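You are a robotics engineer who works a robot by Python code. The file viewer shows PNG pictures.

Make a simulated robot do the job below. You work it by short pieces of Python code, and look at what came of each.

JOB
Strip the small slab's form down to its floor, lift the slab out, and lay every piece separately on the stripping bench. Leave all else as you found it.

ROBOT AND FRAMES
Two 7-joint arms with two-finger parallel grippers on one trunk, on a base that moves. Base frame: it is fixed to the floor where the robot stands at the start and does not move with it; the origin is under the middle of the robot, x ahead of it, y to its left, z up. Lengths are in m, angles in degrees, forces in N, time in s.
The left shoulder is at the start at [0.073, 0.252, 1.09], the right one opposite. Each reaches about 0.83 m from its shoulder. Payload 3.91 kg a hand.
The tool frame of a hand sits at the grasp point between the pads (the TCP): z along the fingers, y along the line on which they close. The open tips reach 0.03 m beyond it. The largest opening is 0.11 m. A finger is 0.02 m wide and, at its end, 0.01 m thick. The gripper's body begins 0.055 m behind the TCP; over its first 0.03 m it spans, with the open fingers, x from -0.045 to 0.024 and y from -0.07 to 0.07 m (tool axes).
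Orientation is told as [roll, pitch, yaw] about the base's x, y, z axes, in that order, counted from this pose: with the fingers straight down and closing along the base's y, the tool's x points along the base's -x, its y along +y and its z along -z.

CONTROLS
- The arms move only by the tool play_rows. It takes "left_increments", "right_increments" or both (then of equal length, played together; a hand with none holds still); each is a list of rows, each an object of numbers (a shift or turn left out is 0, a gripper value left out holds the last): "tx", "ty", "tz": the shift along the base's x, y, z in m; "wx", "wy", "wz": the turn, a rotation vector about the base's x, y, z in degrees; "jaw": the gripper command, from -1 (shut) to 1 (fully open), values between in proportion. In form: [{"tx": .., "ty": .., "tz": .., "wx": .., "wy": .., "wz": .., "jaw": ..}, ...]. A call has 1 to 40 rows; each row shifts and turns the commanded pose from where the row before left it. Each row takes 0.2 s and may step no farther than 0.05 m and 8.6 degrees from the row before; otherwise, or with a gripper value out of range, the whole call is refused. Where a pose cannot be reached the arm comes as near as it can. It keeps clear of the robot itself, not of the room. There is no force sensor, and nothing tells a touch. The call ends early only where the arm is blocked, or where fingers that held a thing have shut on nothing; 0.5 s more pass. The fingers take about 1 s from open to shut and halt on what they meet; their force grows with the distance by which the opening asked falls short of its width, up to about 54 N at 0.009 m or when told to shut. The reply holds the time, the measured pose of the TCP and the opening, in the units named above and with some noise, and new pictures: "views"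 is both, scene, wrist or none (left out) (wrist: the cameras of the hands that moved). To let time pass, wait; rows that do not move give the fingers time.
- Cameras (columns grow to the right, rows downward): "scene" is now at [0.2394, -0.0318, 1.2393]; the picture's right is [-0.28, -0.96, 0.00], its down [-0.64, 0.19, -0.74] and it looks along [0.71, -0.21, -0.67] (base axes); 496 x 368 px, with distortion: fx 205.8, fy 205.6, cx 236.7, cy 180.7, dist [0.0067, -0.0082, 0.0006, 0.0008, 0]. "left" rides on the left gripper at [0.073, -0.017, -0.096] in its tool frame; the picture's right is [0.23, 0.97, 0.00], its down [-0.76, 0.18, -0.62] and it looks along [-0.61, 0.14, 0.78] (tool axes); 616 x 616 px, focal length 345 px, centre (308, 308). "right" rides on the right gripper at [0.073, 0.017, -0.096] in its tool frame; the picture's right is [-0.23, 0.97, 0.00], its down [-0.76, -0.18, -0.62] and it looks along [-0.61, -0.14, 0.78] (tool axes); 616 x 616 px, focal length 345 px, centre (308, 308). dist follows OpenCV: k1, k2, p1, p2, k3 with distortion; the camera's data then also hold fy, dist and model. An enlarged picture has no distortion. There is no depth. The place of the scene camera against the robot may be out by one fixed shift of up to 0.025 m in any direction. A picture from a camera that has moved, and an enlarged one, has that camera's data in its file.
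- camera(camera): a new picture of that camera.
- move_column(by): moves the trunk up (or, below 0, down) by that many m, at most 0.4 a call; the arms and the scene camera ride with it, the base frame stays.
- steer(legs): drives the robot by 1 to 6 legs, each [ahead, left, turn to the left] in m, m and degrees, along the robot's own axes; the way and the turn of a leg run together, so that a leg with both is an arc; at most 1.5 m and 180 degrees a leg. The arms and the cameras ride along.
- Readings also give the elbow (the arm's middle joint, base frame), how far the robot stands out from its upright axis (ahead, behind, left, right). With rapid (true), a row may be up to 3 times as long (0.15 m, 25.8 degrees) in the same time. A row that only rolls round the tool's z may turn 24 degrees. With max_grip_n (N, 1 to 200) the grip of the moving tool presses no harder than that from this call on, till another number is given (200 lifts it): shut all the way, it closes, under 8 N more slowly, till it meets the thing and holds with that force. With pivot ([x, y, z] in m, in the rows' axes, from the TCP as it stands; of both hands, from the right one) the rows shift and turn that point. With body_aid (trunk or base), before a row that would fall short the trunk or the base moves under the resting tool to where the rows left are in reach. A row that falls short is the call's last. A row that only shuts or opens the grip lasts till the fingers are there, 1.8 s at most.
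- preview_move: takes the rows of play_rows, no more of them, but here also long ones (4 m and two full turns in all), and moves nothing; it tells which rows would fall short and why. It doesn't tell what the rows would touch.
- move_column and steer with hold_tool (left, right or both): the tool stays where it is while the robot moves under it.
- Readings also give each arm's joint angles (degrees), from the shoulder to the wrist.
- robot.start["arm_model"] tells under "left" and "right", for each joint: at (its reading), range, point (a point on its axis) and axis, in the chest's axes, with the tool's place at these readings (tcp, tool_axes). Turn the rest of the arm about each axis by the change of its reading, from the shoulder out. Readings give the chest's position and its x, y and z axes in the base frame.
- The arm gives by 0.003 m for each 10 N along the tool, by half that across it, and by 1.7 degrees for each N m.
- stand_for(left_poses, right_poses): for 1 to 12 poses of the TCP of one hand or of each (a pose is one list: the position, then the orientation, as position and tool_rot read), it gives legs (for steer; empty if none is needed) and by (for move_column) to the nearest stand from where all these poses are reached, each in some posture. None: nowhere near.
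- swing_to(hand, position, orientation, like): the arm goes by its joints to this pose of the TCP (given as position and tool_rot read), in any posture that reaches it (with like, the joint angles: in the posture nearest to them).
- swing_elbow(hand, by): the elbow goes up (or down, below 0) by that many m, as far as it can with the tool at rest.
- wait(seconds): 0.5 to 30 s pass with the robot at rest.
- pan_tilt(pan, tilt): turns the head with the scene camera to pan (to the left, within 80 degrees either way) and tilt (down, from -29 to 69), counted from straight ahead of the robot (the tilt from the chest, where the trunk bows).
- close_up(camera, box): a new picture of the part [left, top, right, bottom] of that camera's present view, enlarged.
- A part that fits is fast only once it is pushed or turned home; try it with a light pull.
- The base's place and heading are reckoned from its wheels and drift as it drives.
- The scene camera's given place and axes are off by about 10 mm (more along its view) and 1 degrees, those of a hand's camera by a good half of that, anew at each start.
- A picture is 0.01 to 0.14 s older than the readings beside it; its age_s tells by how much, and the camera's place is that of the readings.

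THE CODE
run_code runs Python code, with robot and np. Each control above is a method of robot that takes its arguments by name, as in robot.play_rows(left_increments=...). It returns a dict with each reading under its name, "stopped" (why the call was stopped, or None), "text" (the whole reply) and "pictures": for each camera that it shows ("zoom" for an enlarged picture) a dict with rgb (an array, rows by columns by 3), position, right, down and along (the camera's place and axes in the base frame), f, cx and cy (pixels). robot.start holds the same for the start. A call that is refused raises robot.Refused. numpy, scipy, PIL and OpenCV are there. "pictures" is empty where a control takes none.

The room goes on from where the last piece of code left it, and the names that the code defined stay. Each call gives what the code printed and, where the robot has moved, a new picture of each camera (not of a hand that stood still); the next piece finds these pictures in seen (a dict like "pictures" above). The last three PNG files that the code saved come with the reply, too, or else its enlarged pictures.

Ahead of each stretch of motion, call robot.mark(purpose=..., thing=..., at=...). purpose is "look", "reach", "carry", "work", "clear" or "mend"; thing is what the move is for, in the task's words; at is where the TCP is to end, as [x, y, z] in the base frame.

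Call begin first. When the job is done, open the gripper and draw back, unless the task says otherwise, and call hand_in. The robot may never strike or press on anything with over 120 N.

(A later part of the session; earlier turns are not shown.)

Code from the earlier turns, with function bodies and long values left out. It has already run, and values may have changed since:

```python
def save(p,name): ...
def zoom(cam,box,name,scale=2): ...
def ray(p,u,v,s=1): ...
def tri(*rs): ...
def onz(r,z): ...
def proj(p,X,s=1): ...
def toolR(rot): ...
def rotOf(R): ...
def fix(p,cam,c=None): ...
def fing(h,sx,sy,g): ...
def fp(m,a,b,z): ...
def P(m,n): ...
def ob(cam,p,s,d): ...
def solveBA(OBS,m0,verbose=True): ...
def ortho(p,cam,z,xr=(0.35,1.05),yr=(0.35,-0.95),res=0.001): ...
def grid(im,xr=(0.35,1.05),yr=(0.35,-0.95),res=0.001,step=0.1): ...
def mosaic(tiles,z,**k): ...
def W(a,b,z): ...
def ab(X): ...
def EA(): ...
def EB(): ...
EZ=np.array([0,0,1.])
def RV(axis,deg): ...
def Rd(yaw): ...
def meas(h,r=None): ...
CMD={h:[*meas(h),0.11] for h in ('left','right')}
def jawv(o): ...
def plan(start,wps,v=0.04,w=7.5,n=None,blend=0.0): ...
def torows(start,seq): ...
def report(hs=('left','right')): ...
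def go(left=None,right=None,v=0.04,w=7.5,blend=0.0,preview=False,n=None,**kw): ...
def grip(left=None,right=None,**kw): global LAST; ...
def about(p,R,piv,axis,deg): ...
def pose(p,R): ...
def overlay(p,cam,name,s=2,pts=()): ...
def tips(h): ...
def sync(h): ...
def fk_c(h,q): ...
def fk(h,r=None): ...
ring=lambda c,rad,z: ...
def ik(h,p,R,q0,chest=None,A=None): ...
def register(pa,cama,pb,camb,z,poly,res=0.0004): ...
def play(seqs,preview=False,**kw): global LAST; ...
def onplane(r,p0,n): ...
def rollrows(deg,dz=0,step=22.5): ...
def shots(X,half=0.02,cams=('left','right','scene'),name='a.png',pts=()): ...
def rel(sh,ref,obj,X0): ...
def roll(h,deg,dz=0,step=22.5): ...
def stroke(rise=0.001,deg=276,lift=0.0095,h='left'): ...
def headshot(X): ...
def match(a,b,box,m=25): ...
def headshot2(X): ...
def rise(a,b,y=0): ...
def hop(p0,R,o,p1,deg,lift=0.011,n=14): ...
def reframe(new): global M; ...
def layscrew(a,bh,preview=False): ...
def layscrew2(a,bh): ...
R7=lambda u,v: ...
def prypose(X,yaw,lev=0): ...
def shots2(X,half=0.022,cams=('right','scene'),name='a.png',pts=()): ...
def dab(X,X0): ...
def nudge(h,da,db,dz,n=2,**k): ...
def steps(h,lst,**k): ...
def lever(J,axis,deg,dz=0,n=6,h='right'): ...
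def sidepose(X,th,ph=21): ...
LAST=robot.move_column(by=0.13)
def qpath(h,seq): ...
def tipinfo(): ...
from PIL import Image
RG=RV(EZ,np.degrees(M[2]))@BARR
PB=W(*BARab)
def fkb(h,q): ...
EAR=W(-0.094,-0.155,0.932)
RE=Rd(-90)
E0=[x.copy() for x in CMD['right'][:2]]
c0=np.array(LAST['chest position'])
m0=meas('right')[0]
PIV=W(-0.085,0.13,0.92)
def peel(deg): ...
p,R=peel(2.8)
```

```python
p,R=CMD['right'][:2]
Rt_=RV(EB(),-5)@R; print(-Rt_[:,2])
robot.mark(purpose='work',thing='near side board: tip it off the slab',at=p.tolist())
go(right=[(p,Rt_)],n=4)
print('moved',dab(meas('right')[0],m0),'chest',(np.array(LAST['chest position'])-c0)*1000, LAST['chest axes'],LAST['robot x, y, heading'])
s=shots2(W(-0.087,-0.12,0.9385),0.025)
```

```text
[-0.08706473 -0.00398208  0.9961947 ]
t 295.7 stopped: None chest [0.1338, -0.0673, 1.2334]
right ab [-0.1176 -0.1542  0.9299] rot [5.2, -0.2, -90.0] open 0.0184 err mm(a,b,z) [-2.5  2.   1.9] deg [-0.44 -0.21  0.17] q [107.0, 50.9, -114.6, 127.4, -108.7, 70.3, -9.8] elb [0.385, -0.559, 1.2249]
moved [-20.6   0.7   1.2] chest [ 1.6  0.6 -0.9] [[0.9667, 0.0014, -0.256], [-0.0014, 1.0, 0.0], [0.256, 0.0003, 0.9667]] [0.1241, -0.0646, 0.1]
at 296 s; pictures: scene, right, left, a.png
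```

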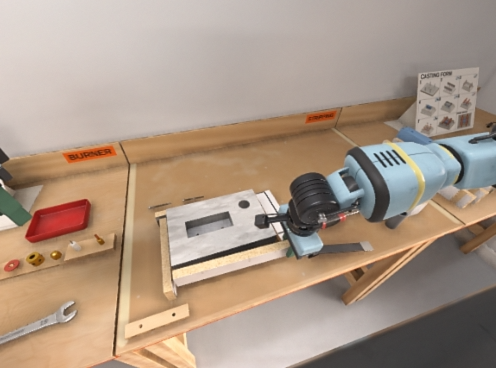

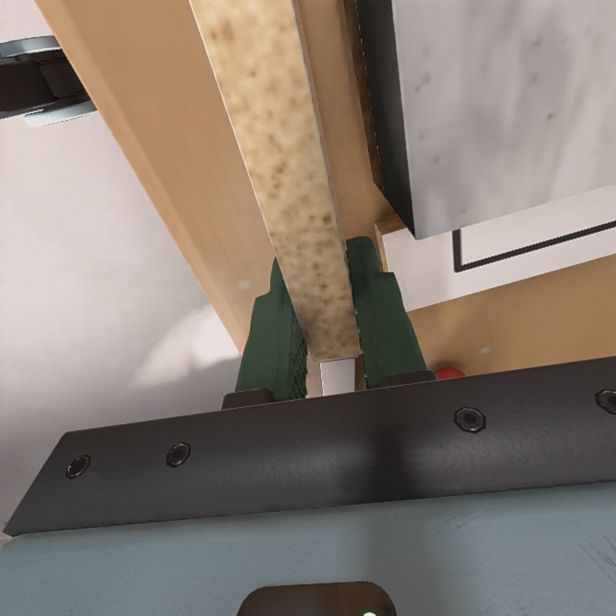

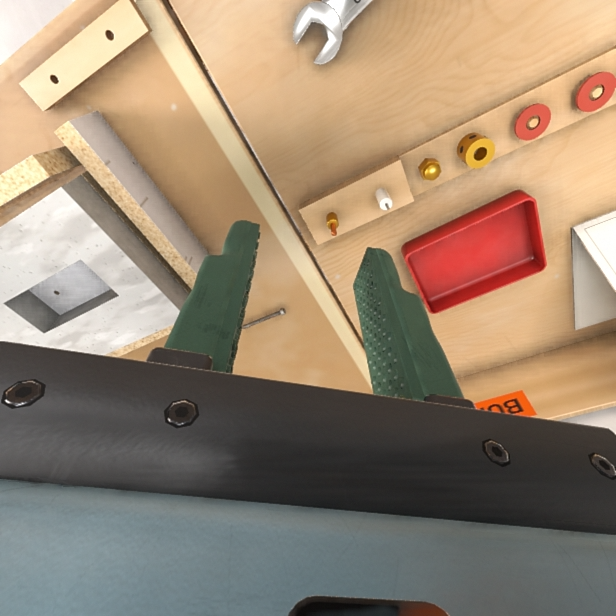

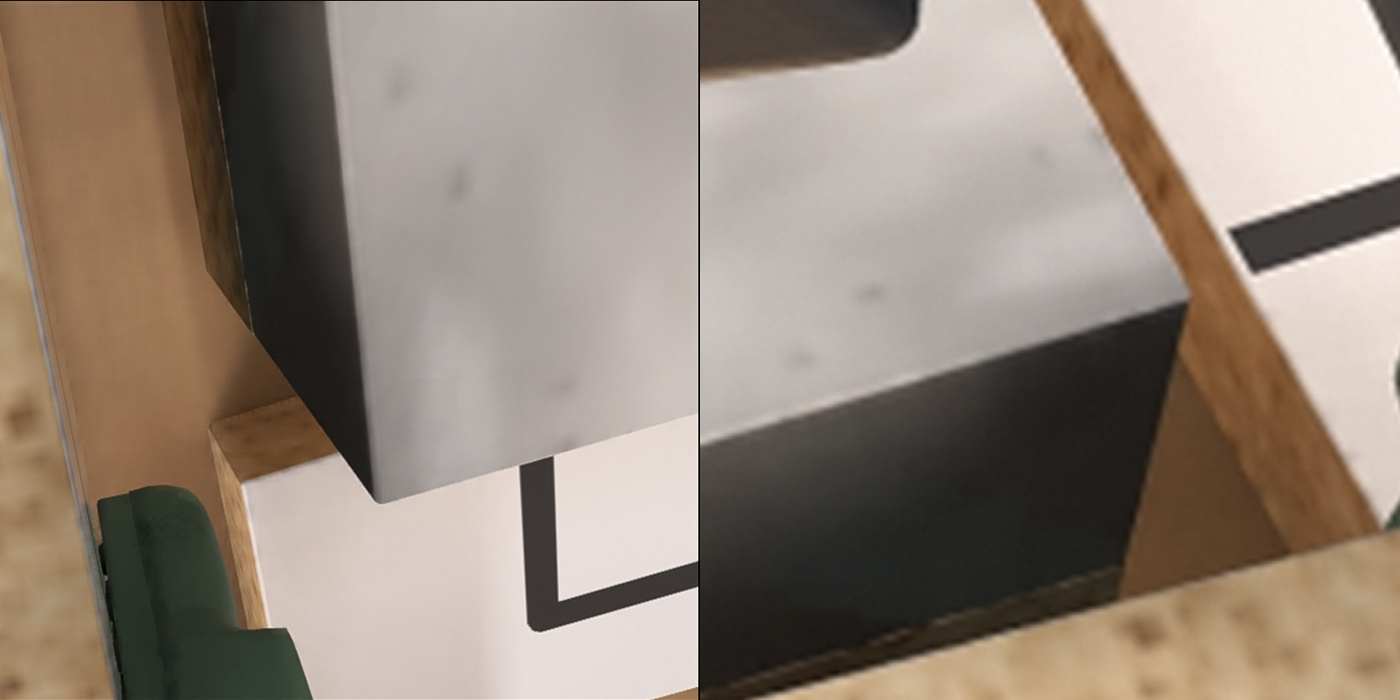

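```python
print(robot.start['chest position'],robot.start['chest axes'])
Alow=np.array(robot.start['chest axes']).T; clow=np.array([0.179,-0.067,1.098])
def layposes(E,Rv,d,depth,tilt=45):
    """E: bench point of the board's pivot edge under the hand; Rv: upright tool orientation; d: horizontal unit vector toward which the board falls; depth: TCP above board's bottom edge"""
    ax=np.cross(EZ,d); Q=RV(ax,tilt); R=Q@Rv; up=Q@EZ; dn=Q@d
    p1=E+up*depth-dn*0.009
    def attip(r,h,o):  # lower finger's inner tip edge at distance r from pivot, height h
        T=E+d*np.sqrt(r*r-h*h)+EZ*h; return (T+up*0.03-dn*o/2,R,o)
    return (p1,R),[attip(0.026,0.0165,0.028),attip(0.042,0.013,0.04),attip(0.066,0.013,0.045)]
qR=np.array(LAST['right_joint angles']); qL=np.array(LAST['left_joint angles'])
for a_ in (0.28,0.30,0.32):
    pl,rl=layposes(W(a_,-0.405,0.85),Rd(-90),-EA(),0.0437)
    print(a_,ab(pl[0]),ik('right',*pl,qR),ik('right',*pl,qR,clow,Alow))
print([ab(x[0]) for x in rl])
print('F grip',ik('left',W(0.108,0.06,0.915),Rd(-90),qL),ik('left',W(0.108,0.06,0.915),Rd(90),qL))
pl,rl=layposes(W(0.29,0.2,0.85),Rd(90),-EA(),0.05); print('F lay',ik('left',*pl,qL),ik('left',*pl,qL,clow,Alow))
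print('L grip',ik('left',W(-0.11,0.145,0.905),Rd(0),qL))
sh=np.array([0,0.38,0])
print('slab',ik('left',W(0.11,-0.323,0.89)+sh,Rd(0),qL),ik('right',W(0.11,-0.513,0.89)+sh,Rd(0),qR))
print('slab0',ik('left',W(0,0.107,0.94),Rd(0),qL),ik('right',W(0,-0.083,0.94),Rd(0),qR))
```

```text
[0.0554, -0.0008, 1.1] [[0.8617, 0.0, -0.5074], [0.0, 1.0, 0.0], [0.5074, 0.0, 0.8617]]
0.28 [ 0.2555 -0.405   0.8873] (array([  82.,   22.,  -59.,   11.,  -94.,   29., -120.]), np.float64(7.4), array([ 0.452, -0.422,  1.12 ])) (array([ 114.,   50.,  -91.,   61., -101.,   39.,  -76.]), np.float64(0.0), array([ 0.433, -0.553,  1.06 ]))
0.3 [ 0.2755 -0.405   0.8873] (array([  83.,   22.,  -71.,   11.,  -85.,   24., -117.]), np.float64(21.5), array([ 0.454, -0.416,  1.118])) (array([  95.,   39.,  -45.,   52., -123.,   54.,  -90.]), np.float64(0.0), array([ 0.451, -0.512,  0.991]))
0.32 [ 0.2955 -0.405   0.8873] (array([  83.,   21.,  -75.,   11.,  -86.,   20., -113.]), np.float64(36.4), array([ 0.455, -0.41 ,  1.117])) (array([ 102.,   36.,  -55.,   42., -115.,   49.,  -93.]), np.float64(0.0), array([ 0.47 , -0.496,  1.014]))
[array([ 0.2886, -0.405 ,  0.8976]), array([ 0.273 , -0.405 ,  0.8984]), array([ 0.25  , -0.405 ,  0.9001])]
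F grip (array([ 118.,   -3., -139.,   77.,  -90.,   39., -172.]), np.float64(52.5), array([0.48 , 0.147, 1.282])) (array([  84.,   -4.,  -68.,   45., -121.,   90.,  -43.]), np.float64(0.0), array([0.465, 0.136, 1.12 ]))
F lay (array([  72.,   10.,  -57.,   49., -160.,   51.,  -45.]), np.float64(0.0), array([0.442, 0.218, 1.064])) (array([  94.,   21.,  -57.,   79., -154.,   75.,  -41.]), np.float64(0.0), array([0.489, 0.28 , 0.959]))
L grip (array([  70.,   28.,  -76.,  115., -119.,  100.,  -96.]), np.float64(0.0), array([0.41 , 0.314, 1.058]))
slab (array([  88.,  -12.,  -78.,   24., -111.,   81., -142.]), np.float64(0.0), array([0.46 , 0.089, 1.14 ])) (array([  97.,   18., -106.,   52.,  -84.,   71., -148.]), np.float64(0.0), array([ 0.475, -0.393,  1.178]))
slab0 (array([  82.,   18.,  -77.,   90., -112.,   96., -109.]), np.float64(0.0), array([0.456, 0.258, 1.11 ])) (array([ 106.,   30., -108.,   96.,  -91.,   72., -117.]), np.float64(0.0), array([ 0.455, -0.462,  1.223]))
at 296 s; pictures: none, as the robot has not moved
```

```python
plN,rlN=layposes(W(0.30,-0.405,0.85),Rd(-90),-EA(),0.0437,40)
robot.mark(purpose='carry',thing='near side board, to the back of the stripping bench',at=plN[0].tolist())
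p,R,o=CMD['right']
go(right=[(p+0.09*EZ-0.005*EB(),R),(W(0.17,-0.385,1.09),RV(EB(),-30)@Rd(-90))],blend=1.5)
LAST=robot.move_column(by=-0.13); sync('left'); sync('right'); report()
print(LAST['chest axes'])
ps=robot.camera(camera='scene')['pictures']['scene']; overlay(ps,'scene','a.png',s=3)
pL=robot.camera(camera='left')['pictures']['left']; overlay(pL,'left','b.png')
```

```text
t 299.0 stopped: None chest [0.1336, -0.0672, 1.2333]
right ab [ 0.1679 -0.3842  1.0922] rot [29.9, -0.3, -87.1] open 0.0184 err mm(a,b,z) [-2.1  0.8  2.2] deg [-0.3   0.09  0.28] q [114.2, 50.6, -101.8, 66.7, -90.4, 59.3, -75.2] elb [0.3876, -0.5549, 1.2624]
t 301.2 stopped: None chest [0.1795, -0.0683, 1.0966]
left ab [-0.0196  0.3337  1.0199] rot [0.2, -0.1, -37.5] open 0.0419 err mm(a,b,z) [0. 0. 0.] deg [0. 0. 0.] q [113.1, 54.4, -57.7, 116.8, -82.0, 115.3, -154.6] elb [0.411, 0.4408, 1.0738]
right ab [ 0.1678 -0.3828  0.9634] rot [30.2, -0.2, -87.1] open 0.0184 err mm(a,b,z) [0. 0. 0.] deg [0. 0. 0.] q [110.2, 57.6, -67.0, 80.8, -107.7, 74.4, -71.4] elb [0.3987, -0.5848, 1.0606]
[[0.8602, 0.0012, -0.5099], [-0.0014, 1.0, 0.0], [0.5099, 0.0007, 0.8602]]
at 301 s; pictures: scene, right, left, a.png, b.png
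```

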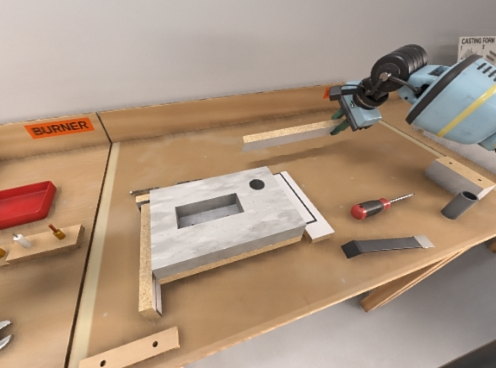

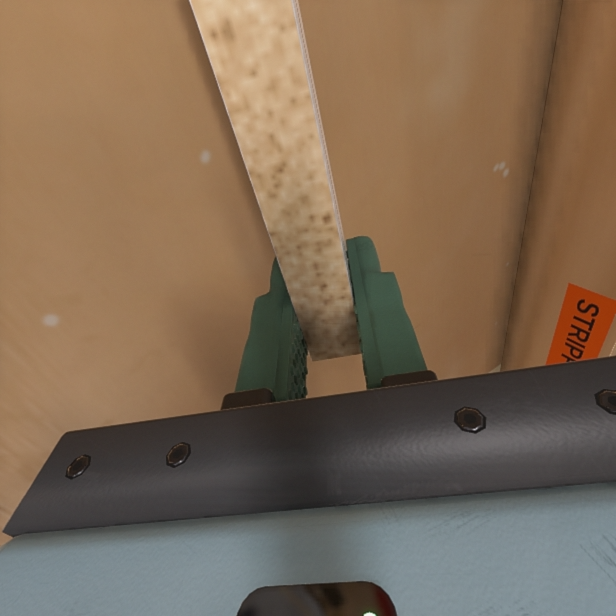

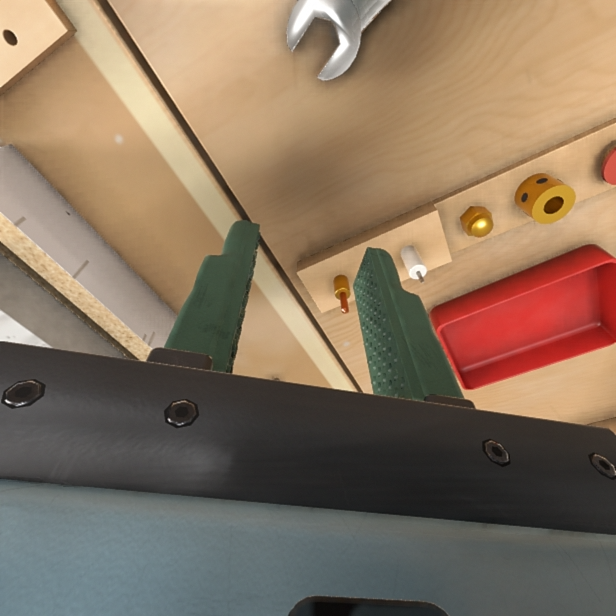

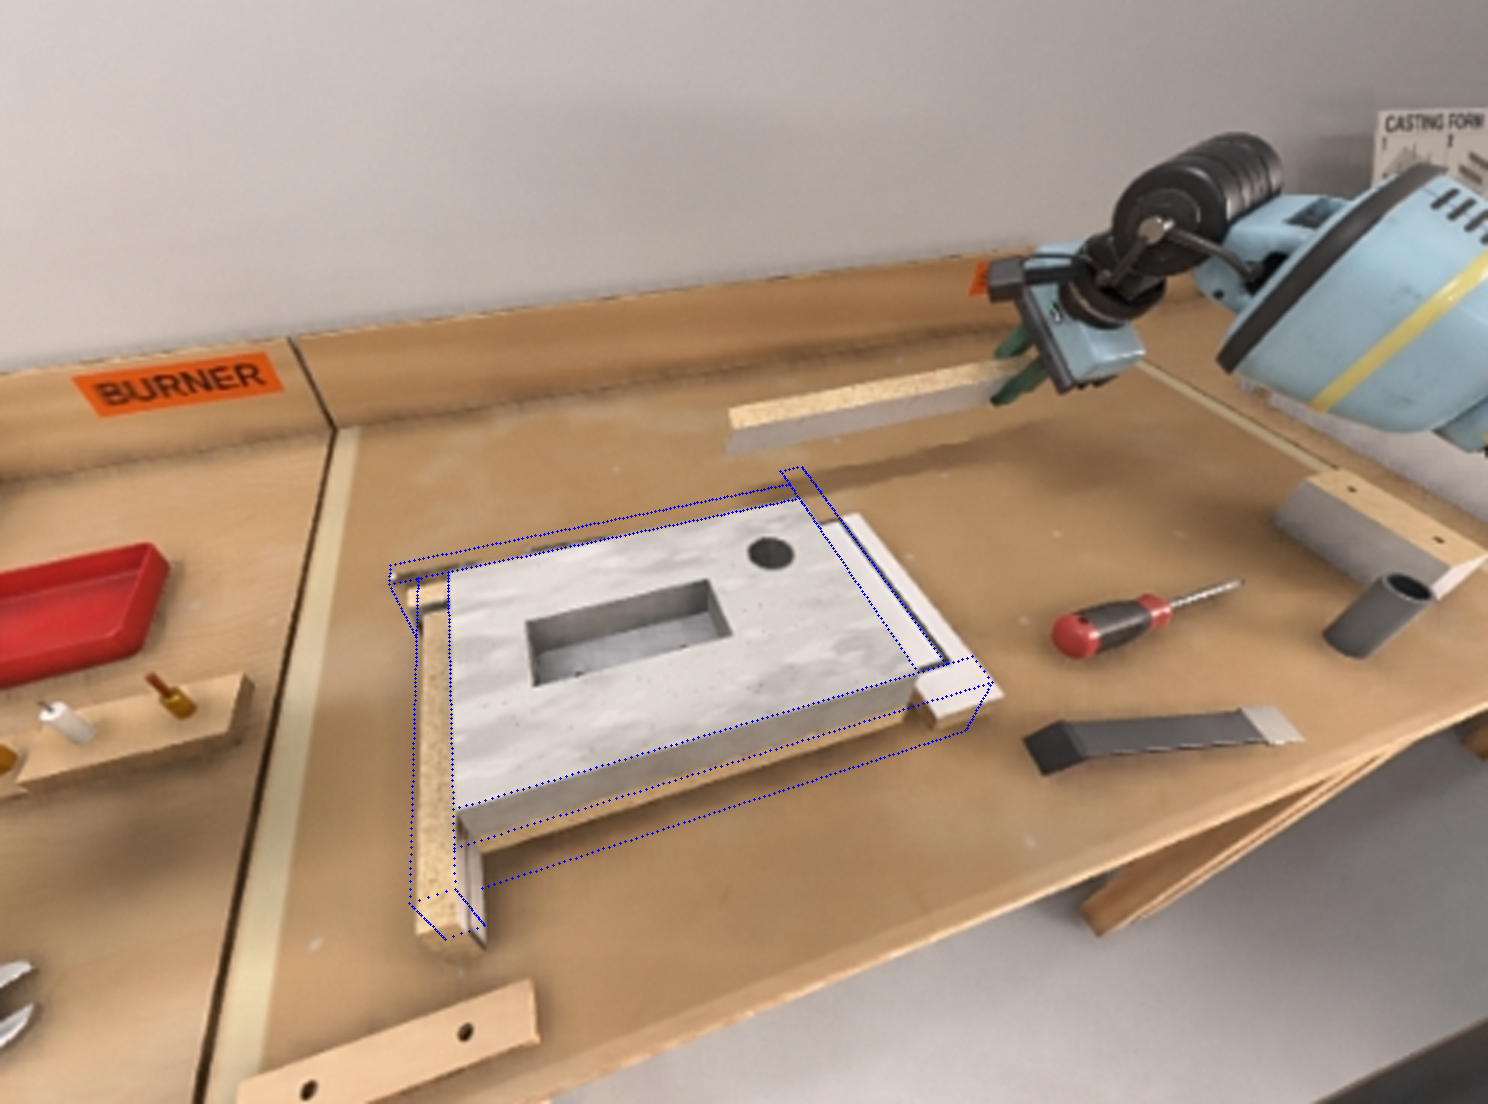

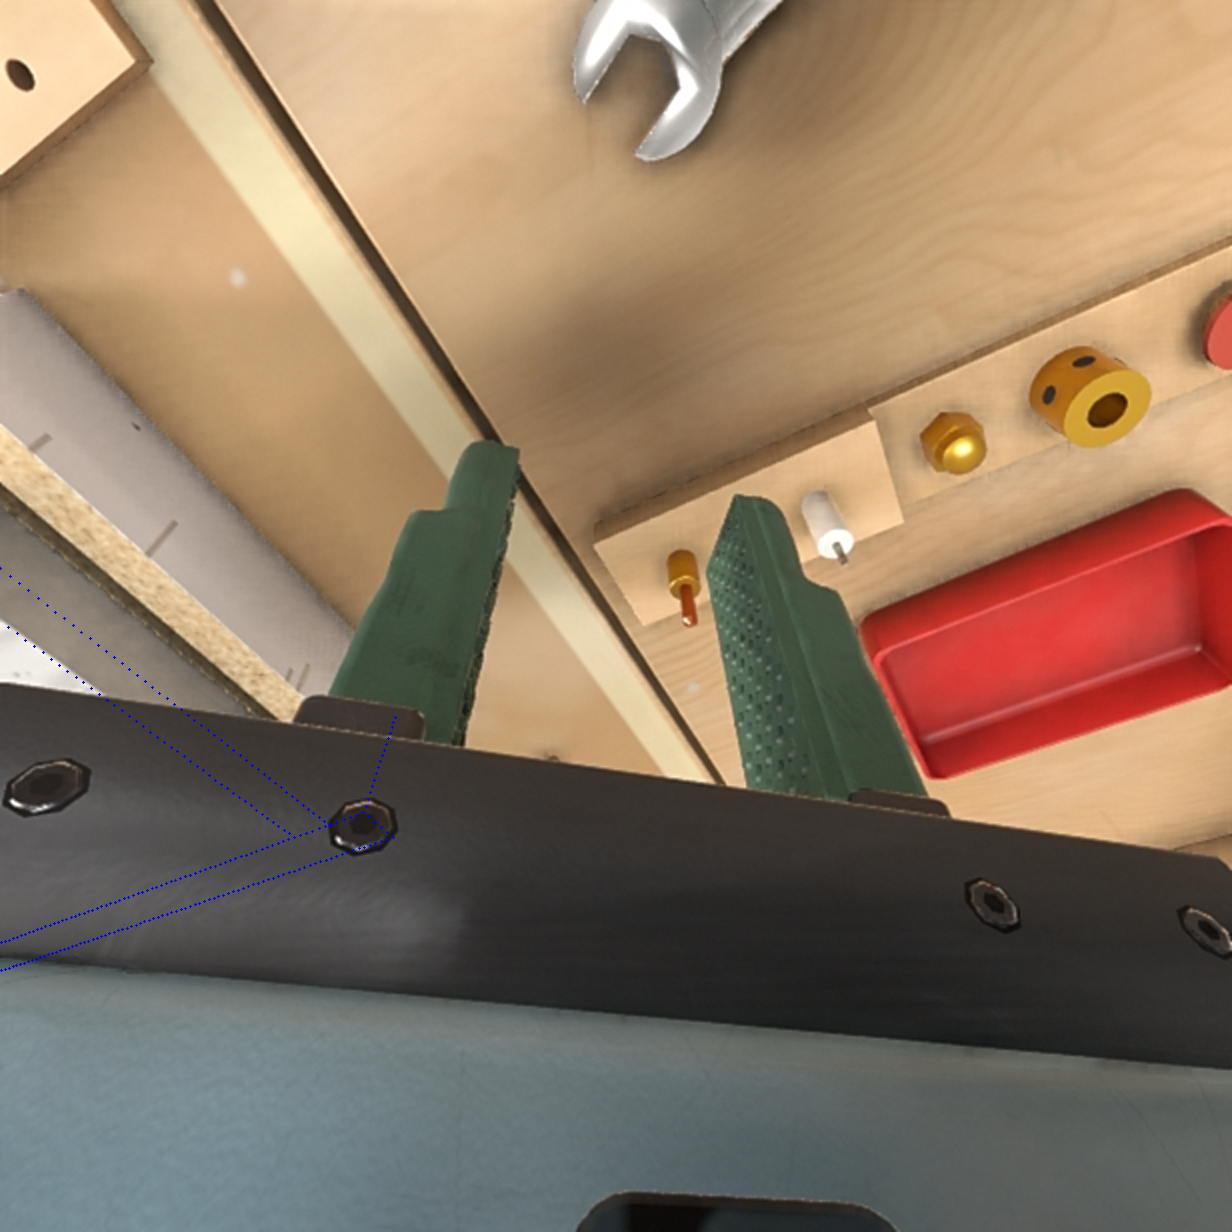

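```python
q=fix(ps,'scene')
for nm,uv,z in [('L near out',(417,938),0.903),('L near in',(462,926),0.903),('L far out',(423,616),0.903),('F ear near',(408,612),0.903),('F ear far',(406,590),0.903),('R near right',(1003,693),0.868),('R near left',(936,717),0.868),('R far right',(858,514),0.868)]:
    print(nm,ab(onz(ray(q,*uv,3),z)))
robot.mark(purpose='carry',thing='near side board, to the back of the stripping bench',at=plN[0].tolist())
go(right=[(plN[0]+0.025*EZ,plN[1]),plN],v=0.03,blend=0.7)
go(right=rlN,v=0.015,blend=0.5)
z=zoom('scene',[200,80,400,200],'a.png',2)
```

```text
L near out [-0.1236  0.1563  0.903 ]
L near in [-0.1249  0.1358  0.903 ]
L far out [0.084  0.1559 0.903 ]
F ear near [0.0912 0.1661 0.903 ]
F ear far [0.114 0.168 0.903]
R near right [-0.0796 -0.2194  0.868 ]
R near left [-0.0817 -0.1641  0.868 ]
R far right [ 0.1243 -0.2147  0.868 ]
t 303.0 stopped: None chest [0.1791, -0.068, 1.0967]
right ab [ 0.2779 -0.406   0.8885] rot [40.2, 0.3, -87.4] open 0.0184 err mm(a,b,z) [-0.9 -1.  -0.8] deg [ 0.31 -0.19 -0.02] q [106.0, 39.7, -65.4, 45.3, -108.5, 52.4, -89.7] elb [0.4662, -0.5089, 1.0321]
t 305.1 stopped: None chest [0.1795, -0.0683, 1.0966]
right ab [ 0.2342 -0.4067  0.8979] rot [40.1, -0.1, -87.6] open 0.0452 err mm(a,b,z) [ 0.9 -1.7 -2.5] deg [-0.1  -0.1  -0.22] q [103.0, 50.6, -66.1, 65.2, -111.8, 54.8, -78.5] elb [0.4197, -0.5605, 1.0268]
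at 305 s; pictures: scene, right, a.png
```

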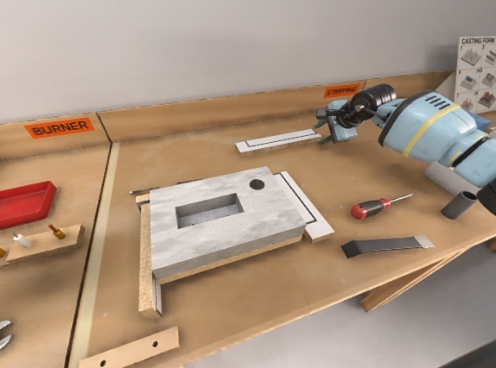

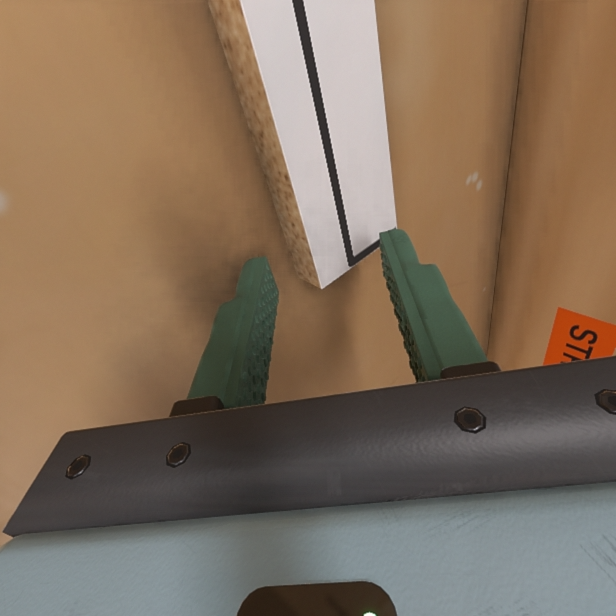

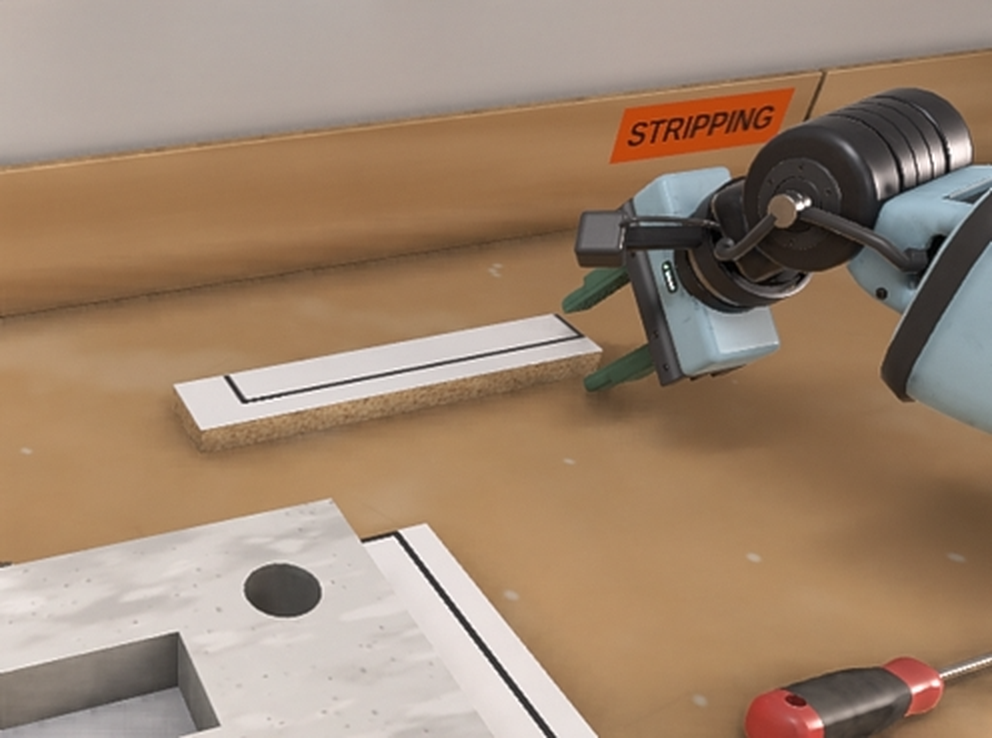

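```python
RRb=RV(EA(),5)@Rd(1.3); print(-RRb[:,2])
GR=W(0.022,-0.1915,0.886); GL=W(-0.108,0.146,0.908)
robot.mark(purpose='reach',thing='left and right side boards',at=GL.tolist())
p,R,o=CMD['right']
go(right=[(p+0.06*EZ-0.03*EA(),R),(W(0.10,-0.28,1.01),RV(EB(),-15)@Rd(-35),0.06),(GR-0.085*RRb[:,2],RRb,0.067)],
   left=[(GL+0.10*EZ+0.02*EB(),Rd(-5)),(GL+0.07*EZ,Rd(0),0.04)],blend=1)
pR=robot.camera(camera='right')['pictures']['right']; overlay(pR,'right','a.png',pts=[W(0.022,-0.189+s*0.0265,0.868) for s in(1,-1)])
pL=robot.camera(camera='left')['pictures']['left']; overlay(pL,'left','b.png',pts=[W(-0.124,0.146+s*0.009,0.903) for s in(1,-1)]+tips('left'))
```

```text
[ 0.00398208 -0.08706473  0.9961947 ]
t 309.1 stopped: None chest [0.1793, -0.0683, 1.0971]
left ab [-0.1077  0.1486  0.9776] rot [0.0, 0.0, 2.5] open 0.0419 err mm(a,b,z) [ 0.3  2.6 -0.4] deg [ 0.    0.   -0.12] q [127.5, 29.6, -81.3, 126.5, -77.9, 96.0, -79.5] elb [0.4959, 0.3255, 1.1304]
right ab [ 0.0208 -0.1989  0.9688] rot [4.9, -0.2, 3.9] open 0.0672 err mm(a,b,z) [-1.2  0.  -1.9] deg [-0.09 -0.09 -0.01] q [114.9, 50.8, -70.3, 104.6, -86.6, 101.8, -129.7] elb [0.4301, -0.5615, 1.0773]
at 309 s; pictures: scene, right, left, a.png, b.png
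```

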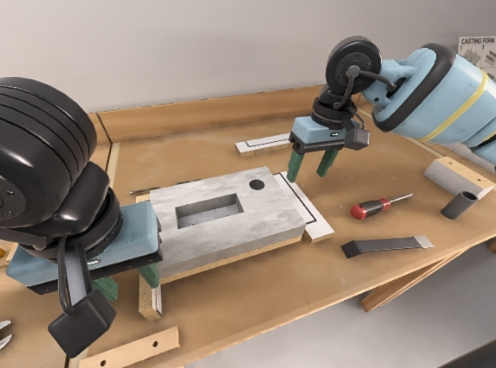

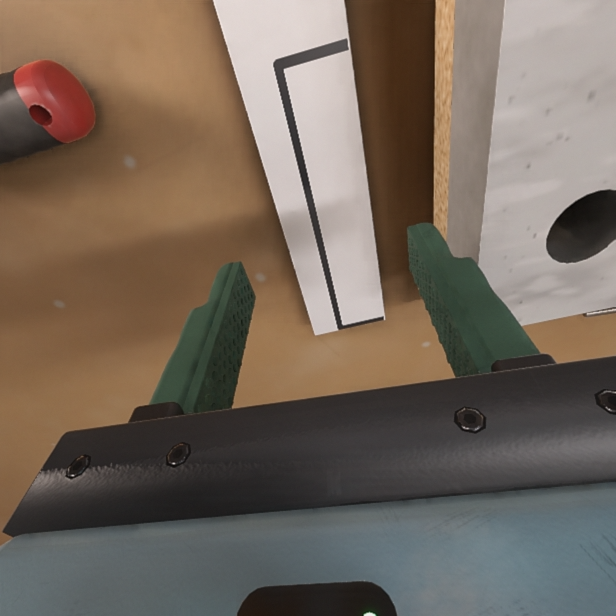

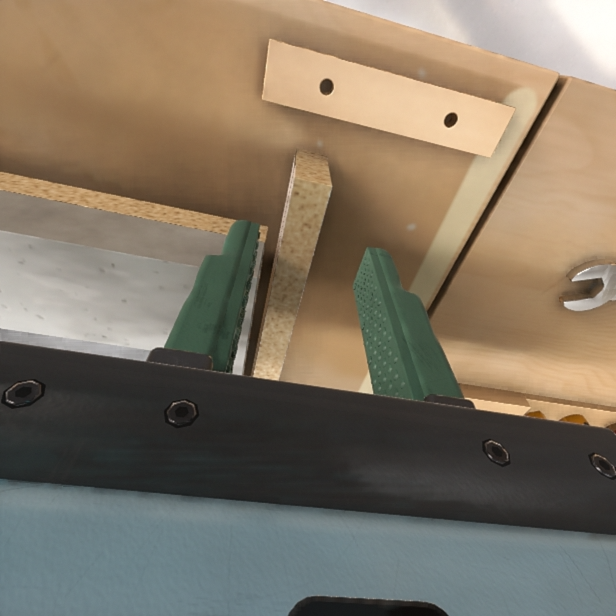

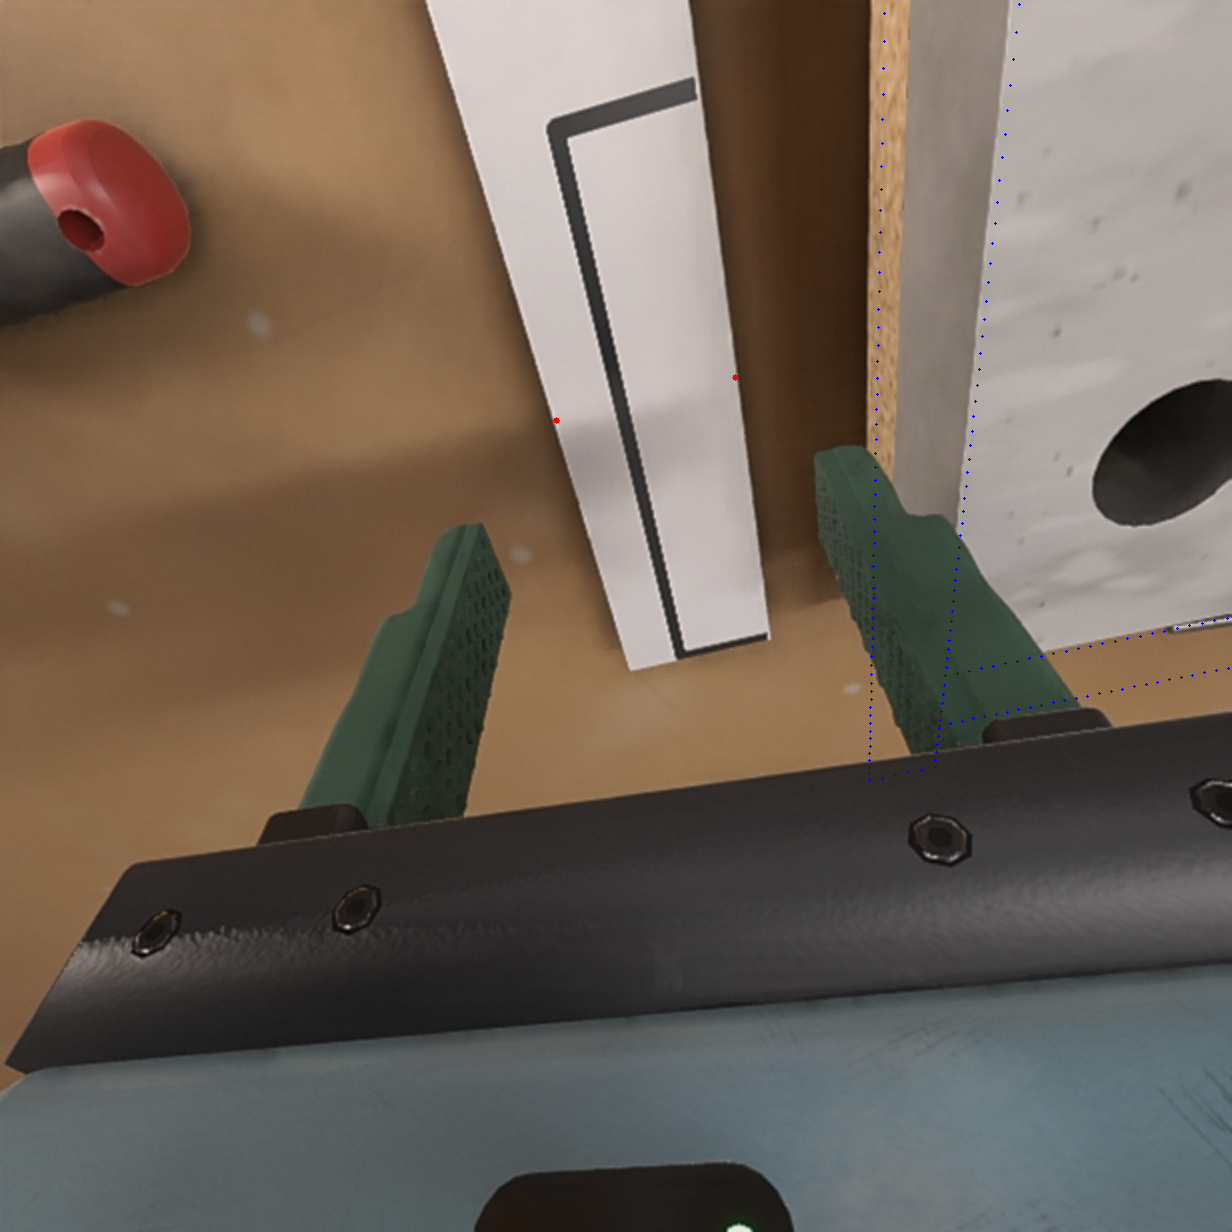

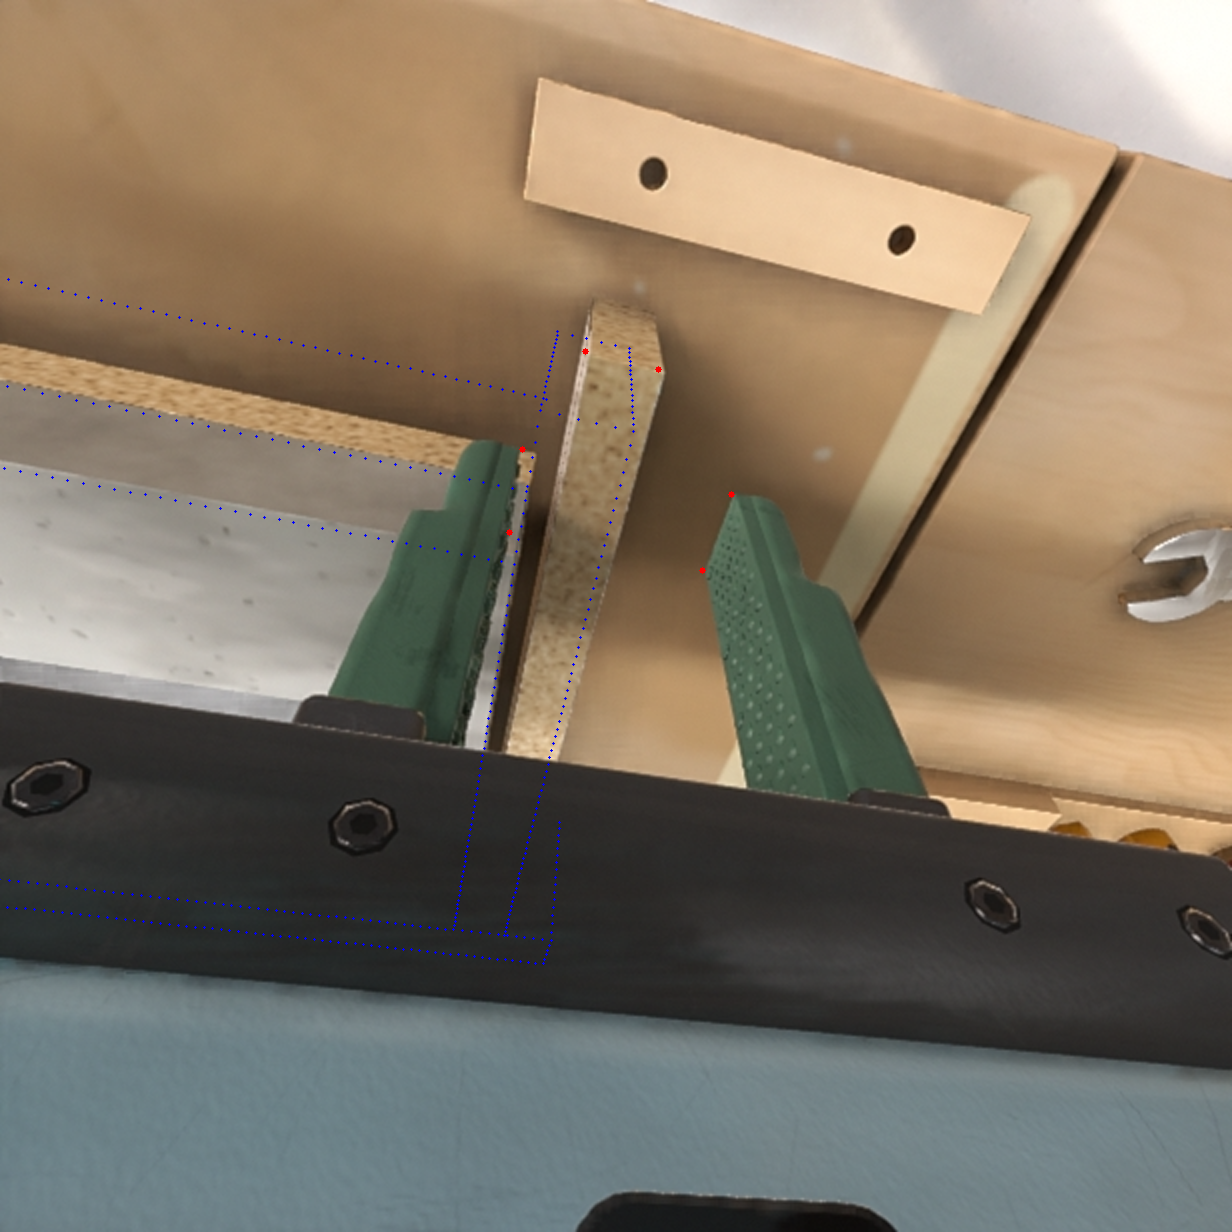

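```python
go(right=[(GR+0.002*EZ,RRb)],left=[(GL-0.001*EB(),Rd(0))],v=0.025)
grip(left=0,right=0)
dL=meas('left')[0][2]-0.85
qL=np.array(LAST['left_joint angles'])
plL,rlL=layposes(W(0.30,0.01,0.85),Rd(90),-EA(),dL,36); print(ik('left',*plL,qL))
for t in (40,45,50):
    pl,rl=layposes(W(0.39,0.20,0.85),Rd(90),-EA(),0.058,t); print('F',t,ik('left',*pl,qL))
print('Fgrip',ik('left',W(0.103,0.152,0.908),Rd(90),qL))
```

```text
t 310.8 stopped: None chest [0.1794, -0.0683, 1.0967]
left ab [-0.1082  0.1462  0.9079] rot [-0.1, -0.1, 2.5] open 0.0419 err mm(a,b,z) [-0.2  1.2 -0.1] deg [-0.1  -0.1  -0.12] q [121.2, 29.8, -88.3, 128.4, -88.5, 91.2, -79.0] elb [0.4976, 0.3257, 1.0908]
right ab [ 0.0227 -0.1919  0.8861] rot [4.9, -0.2, 3.8] open 0.0672 err mm(a,b,z) [ 0.7 -0.4 -1.9] deg [-0.09 -0.09 -0.11] q [106.4, 50.9, -73.6, 106.0, -94.1, 93.5, -130.0] elb [0.4229, -0.5603, 1.0391]
t 311.8 stopped: None chest [0.1788, -0.0673, 1.0985]
left ab [-0.1082  0.1463  0.9078] rot [0.0, -0.1, 2.8] open 0.0185 err mm(a,b,z) [-0.2  1.3 -0.2] deg [ 0.   -0.1   0.18] q [121.1, 29.8, -88.5, 128.4, -88.6, 91.1, -78.7] elb [0.5001, 0.3241, 1.0934]
right ab [ 0.0229 -0.1917  0.8861] rot [4.8, -0.1, 3.8] open 0.0545 err mm(a,b,z) [ 0.9 -0.2 -1.9] deg [-0.2  -0.   -0.11] q [107.3, 51.0, -75.0, 106.0, -93.8, 92.9, -130.0] elb [0.4261, -0.5589, 1.0437]
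(array([ 119.,  -14.,  -98.,   28., -112.,   61.,  -37.]), np.float64(0.0), array([0.511, 0.075, 1.077]))
F 40 (array([ 118.,    1.,  -95.,   22., -105.,   49.,  -59.]), np.float64(0.0), array([0.529, 0.164, 1.069]))
F 45 (array([ 116.,    9.,  -94.,   38., -119.,   48.,  -45.]), np.float64(0.0), array([0.528, 0.207, 1.062]))
F 50 (array([ 114.,   13.,  -91.,   47., -132.,   47.,  -36.]), np.float64(0.0), array([0.524, 0.23 , 1.05 ]))
Fgrip (array([121.,  22., -89.,  82., -90.,  91., -27.]), np.float64(0.0), array([0.515, 0.283, 1.092]))
at 312 s; pictures: scene, right, left
```

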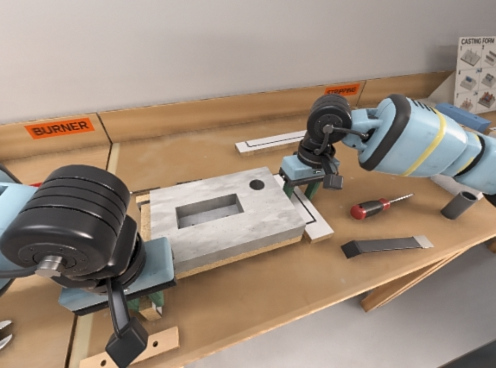

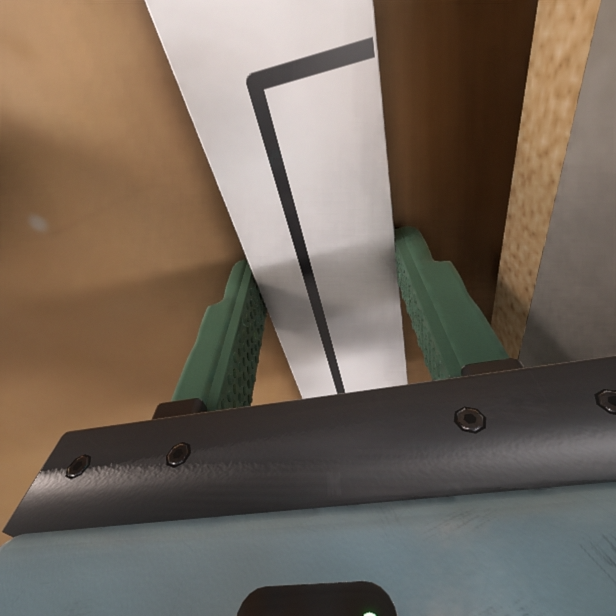

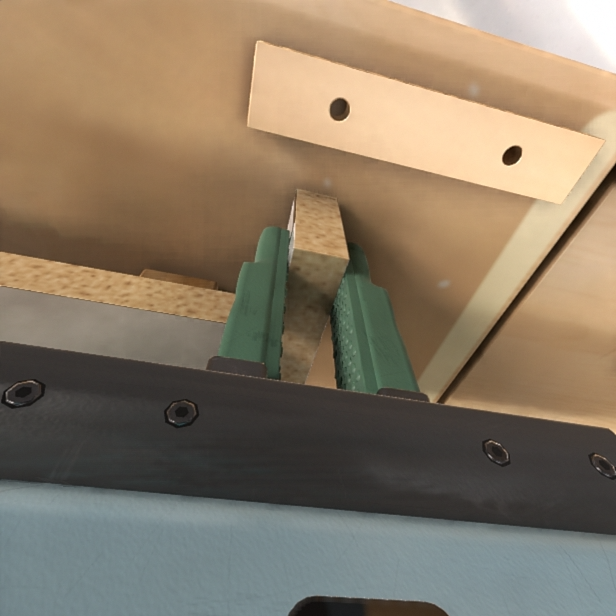

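```python
plL,rlL=layposes(W(0.30,0.025,0.85),Rd(90),-EA(),dL,40)
PR=W(0.09,-0.245,0.889); RR2=RV(EA(),5)@Rd(0)
robot.mark(purpose='carry',thing='left and right side boards, to their places on the stripping bench',at=plL[0].tolist())
lw=[(GL+0.06*EZ+0.012*EB()-0.004*EA(),Rd(0)),(W(-0.07,0.15,1.03),Rd(0)),(W(0.19,0.04,1.01),RV(EB(),-30)@Rd(80)),(plL[0]+0.03*EZ,plL[1])]
rw=[(GR+0.04*EZ-0.01*EB(),RRb),(PR+0.035*EZ,RR2),(PR+0.02*EZ,RR2)]
go(left=lw,right=rw,blend=1)
ps=robot.camera(camera='scene')['pictures']['scene']; Image.fromarray(ps['rgb']).resize((1488,1104),Image.BICUBIC).save('a.png')
```

```text
t 316.3 stopped: None chest [0.1796, -0.0671, 1.0997]
left ab [0.2715 0.026  0.9312] rot [-40.0, 0.3, 92.8] open 0.0185 err mm(a,b,z) [1.7 1.  1.1] deg [-0.3  -0.01  0.18] q [120.6, -5.6, -93.7, 44.2, -121.4, 64.7, -28.8] elb [0.5221, 0.1215, 1.0854]
right ab [ 0.0911 -0.2455  0.906 ] rot [4.8, -0.2, 2.7] open 0.0545 err mm(a,b,z) [ 1.1 -0.5 -3. ] deg [-0.19 -0.21  0.08] q [110.4, 47.3, -73.6, 86.4, -93.5, 95.5, -144.7] elb [0.4409, -0.543, 1.0563]
at 316 s; pictures: scene, right, left, a.png
```

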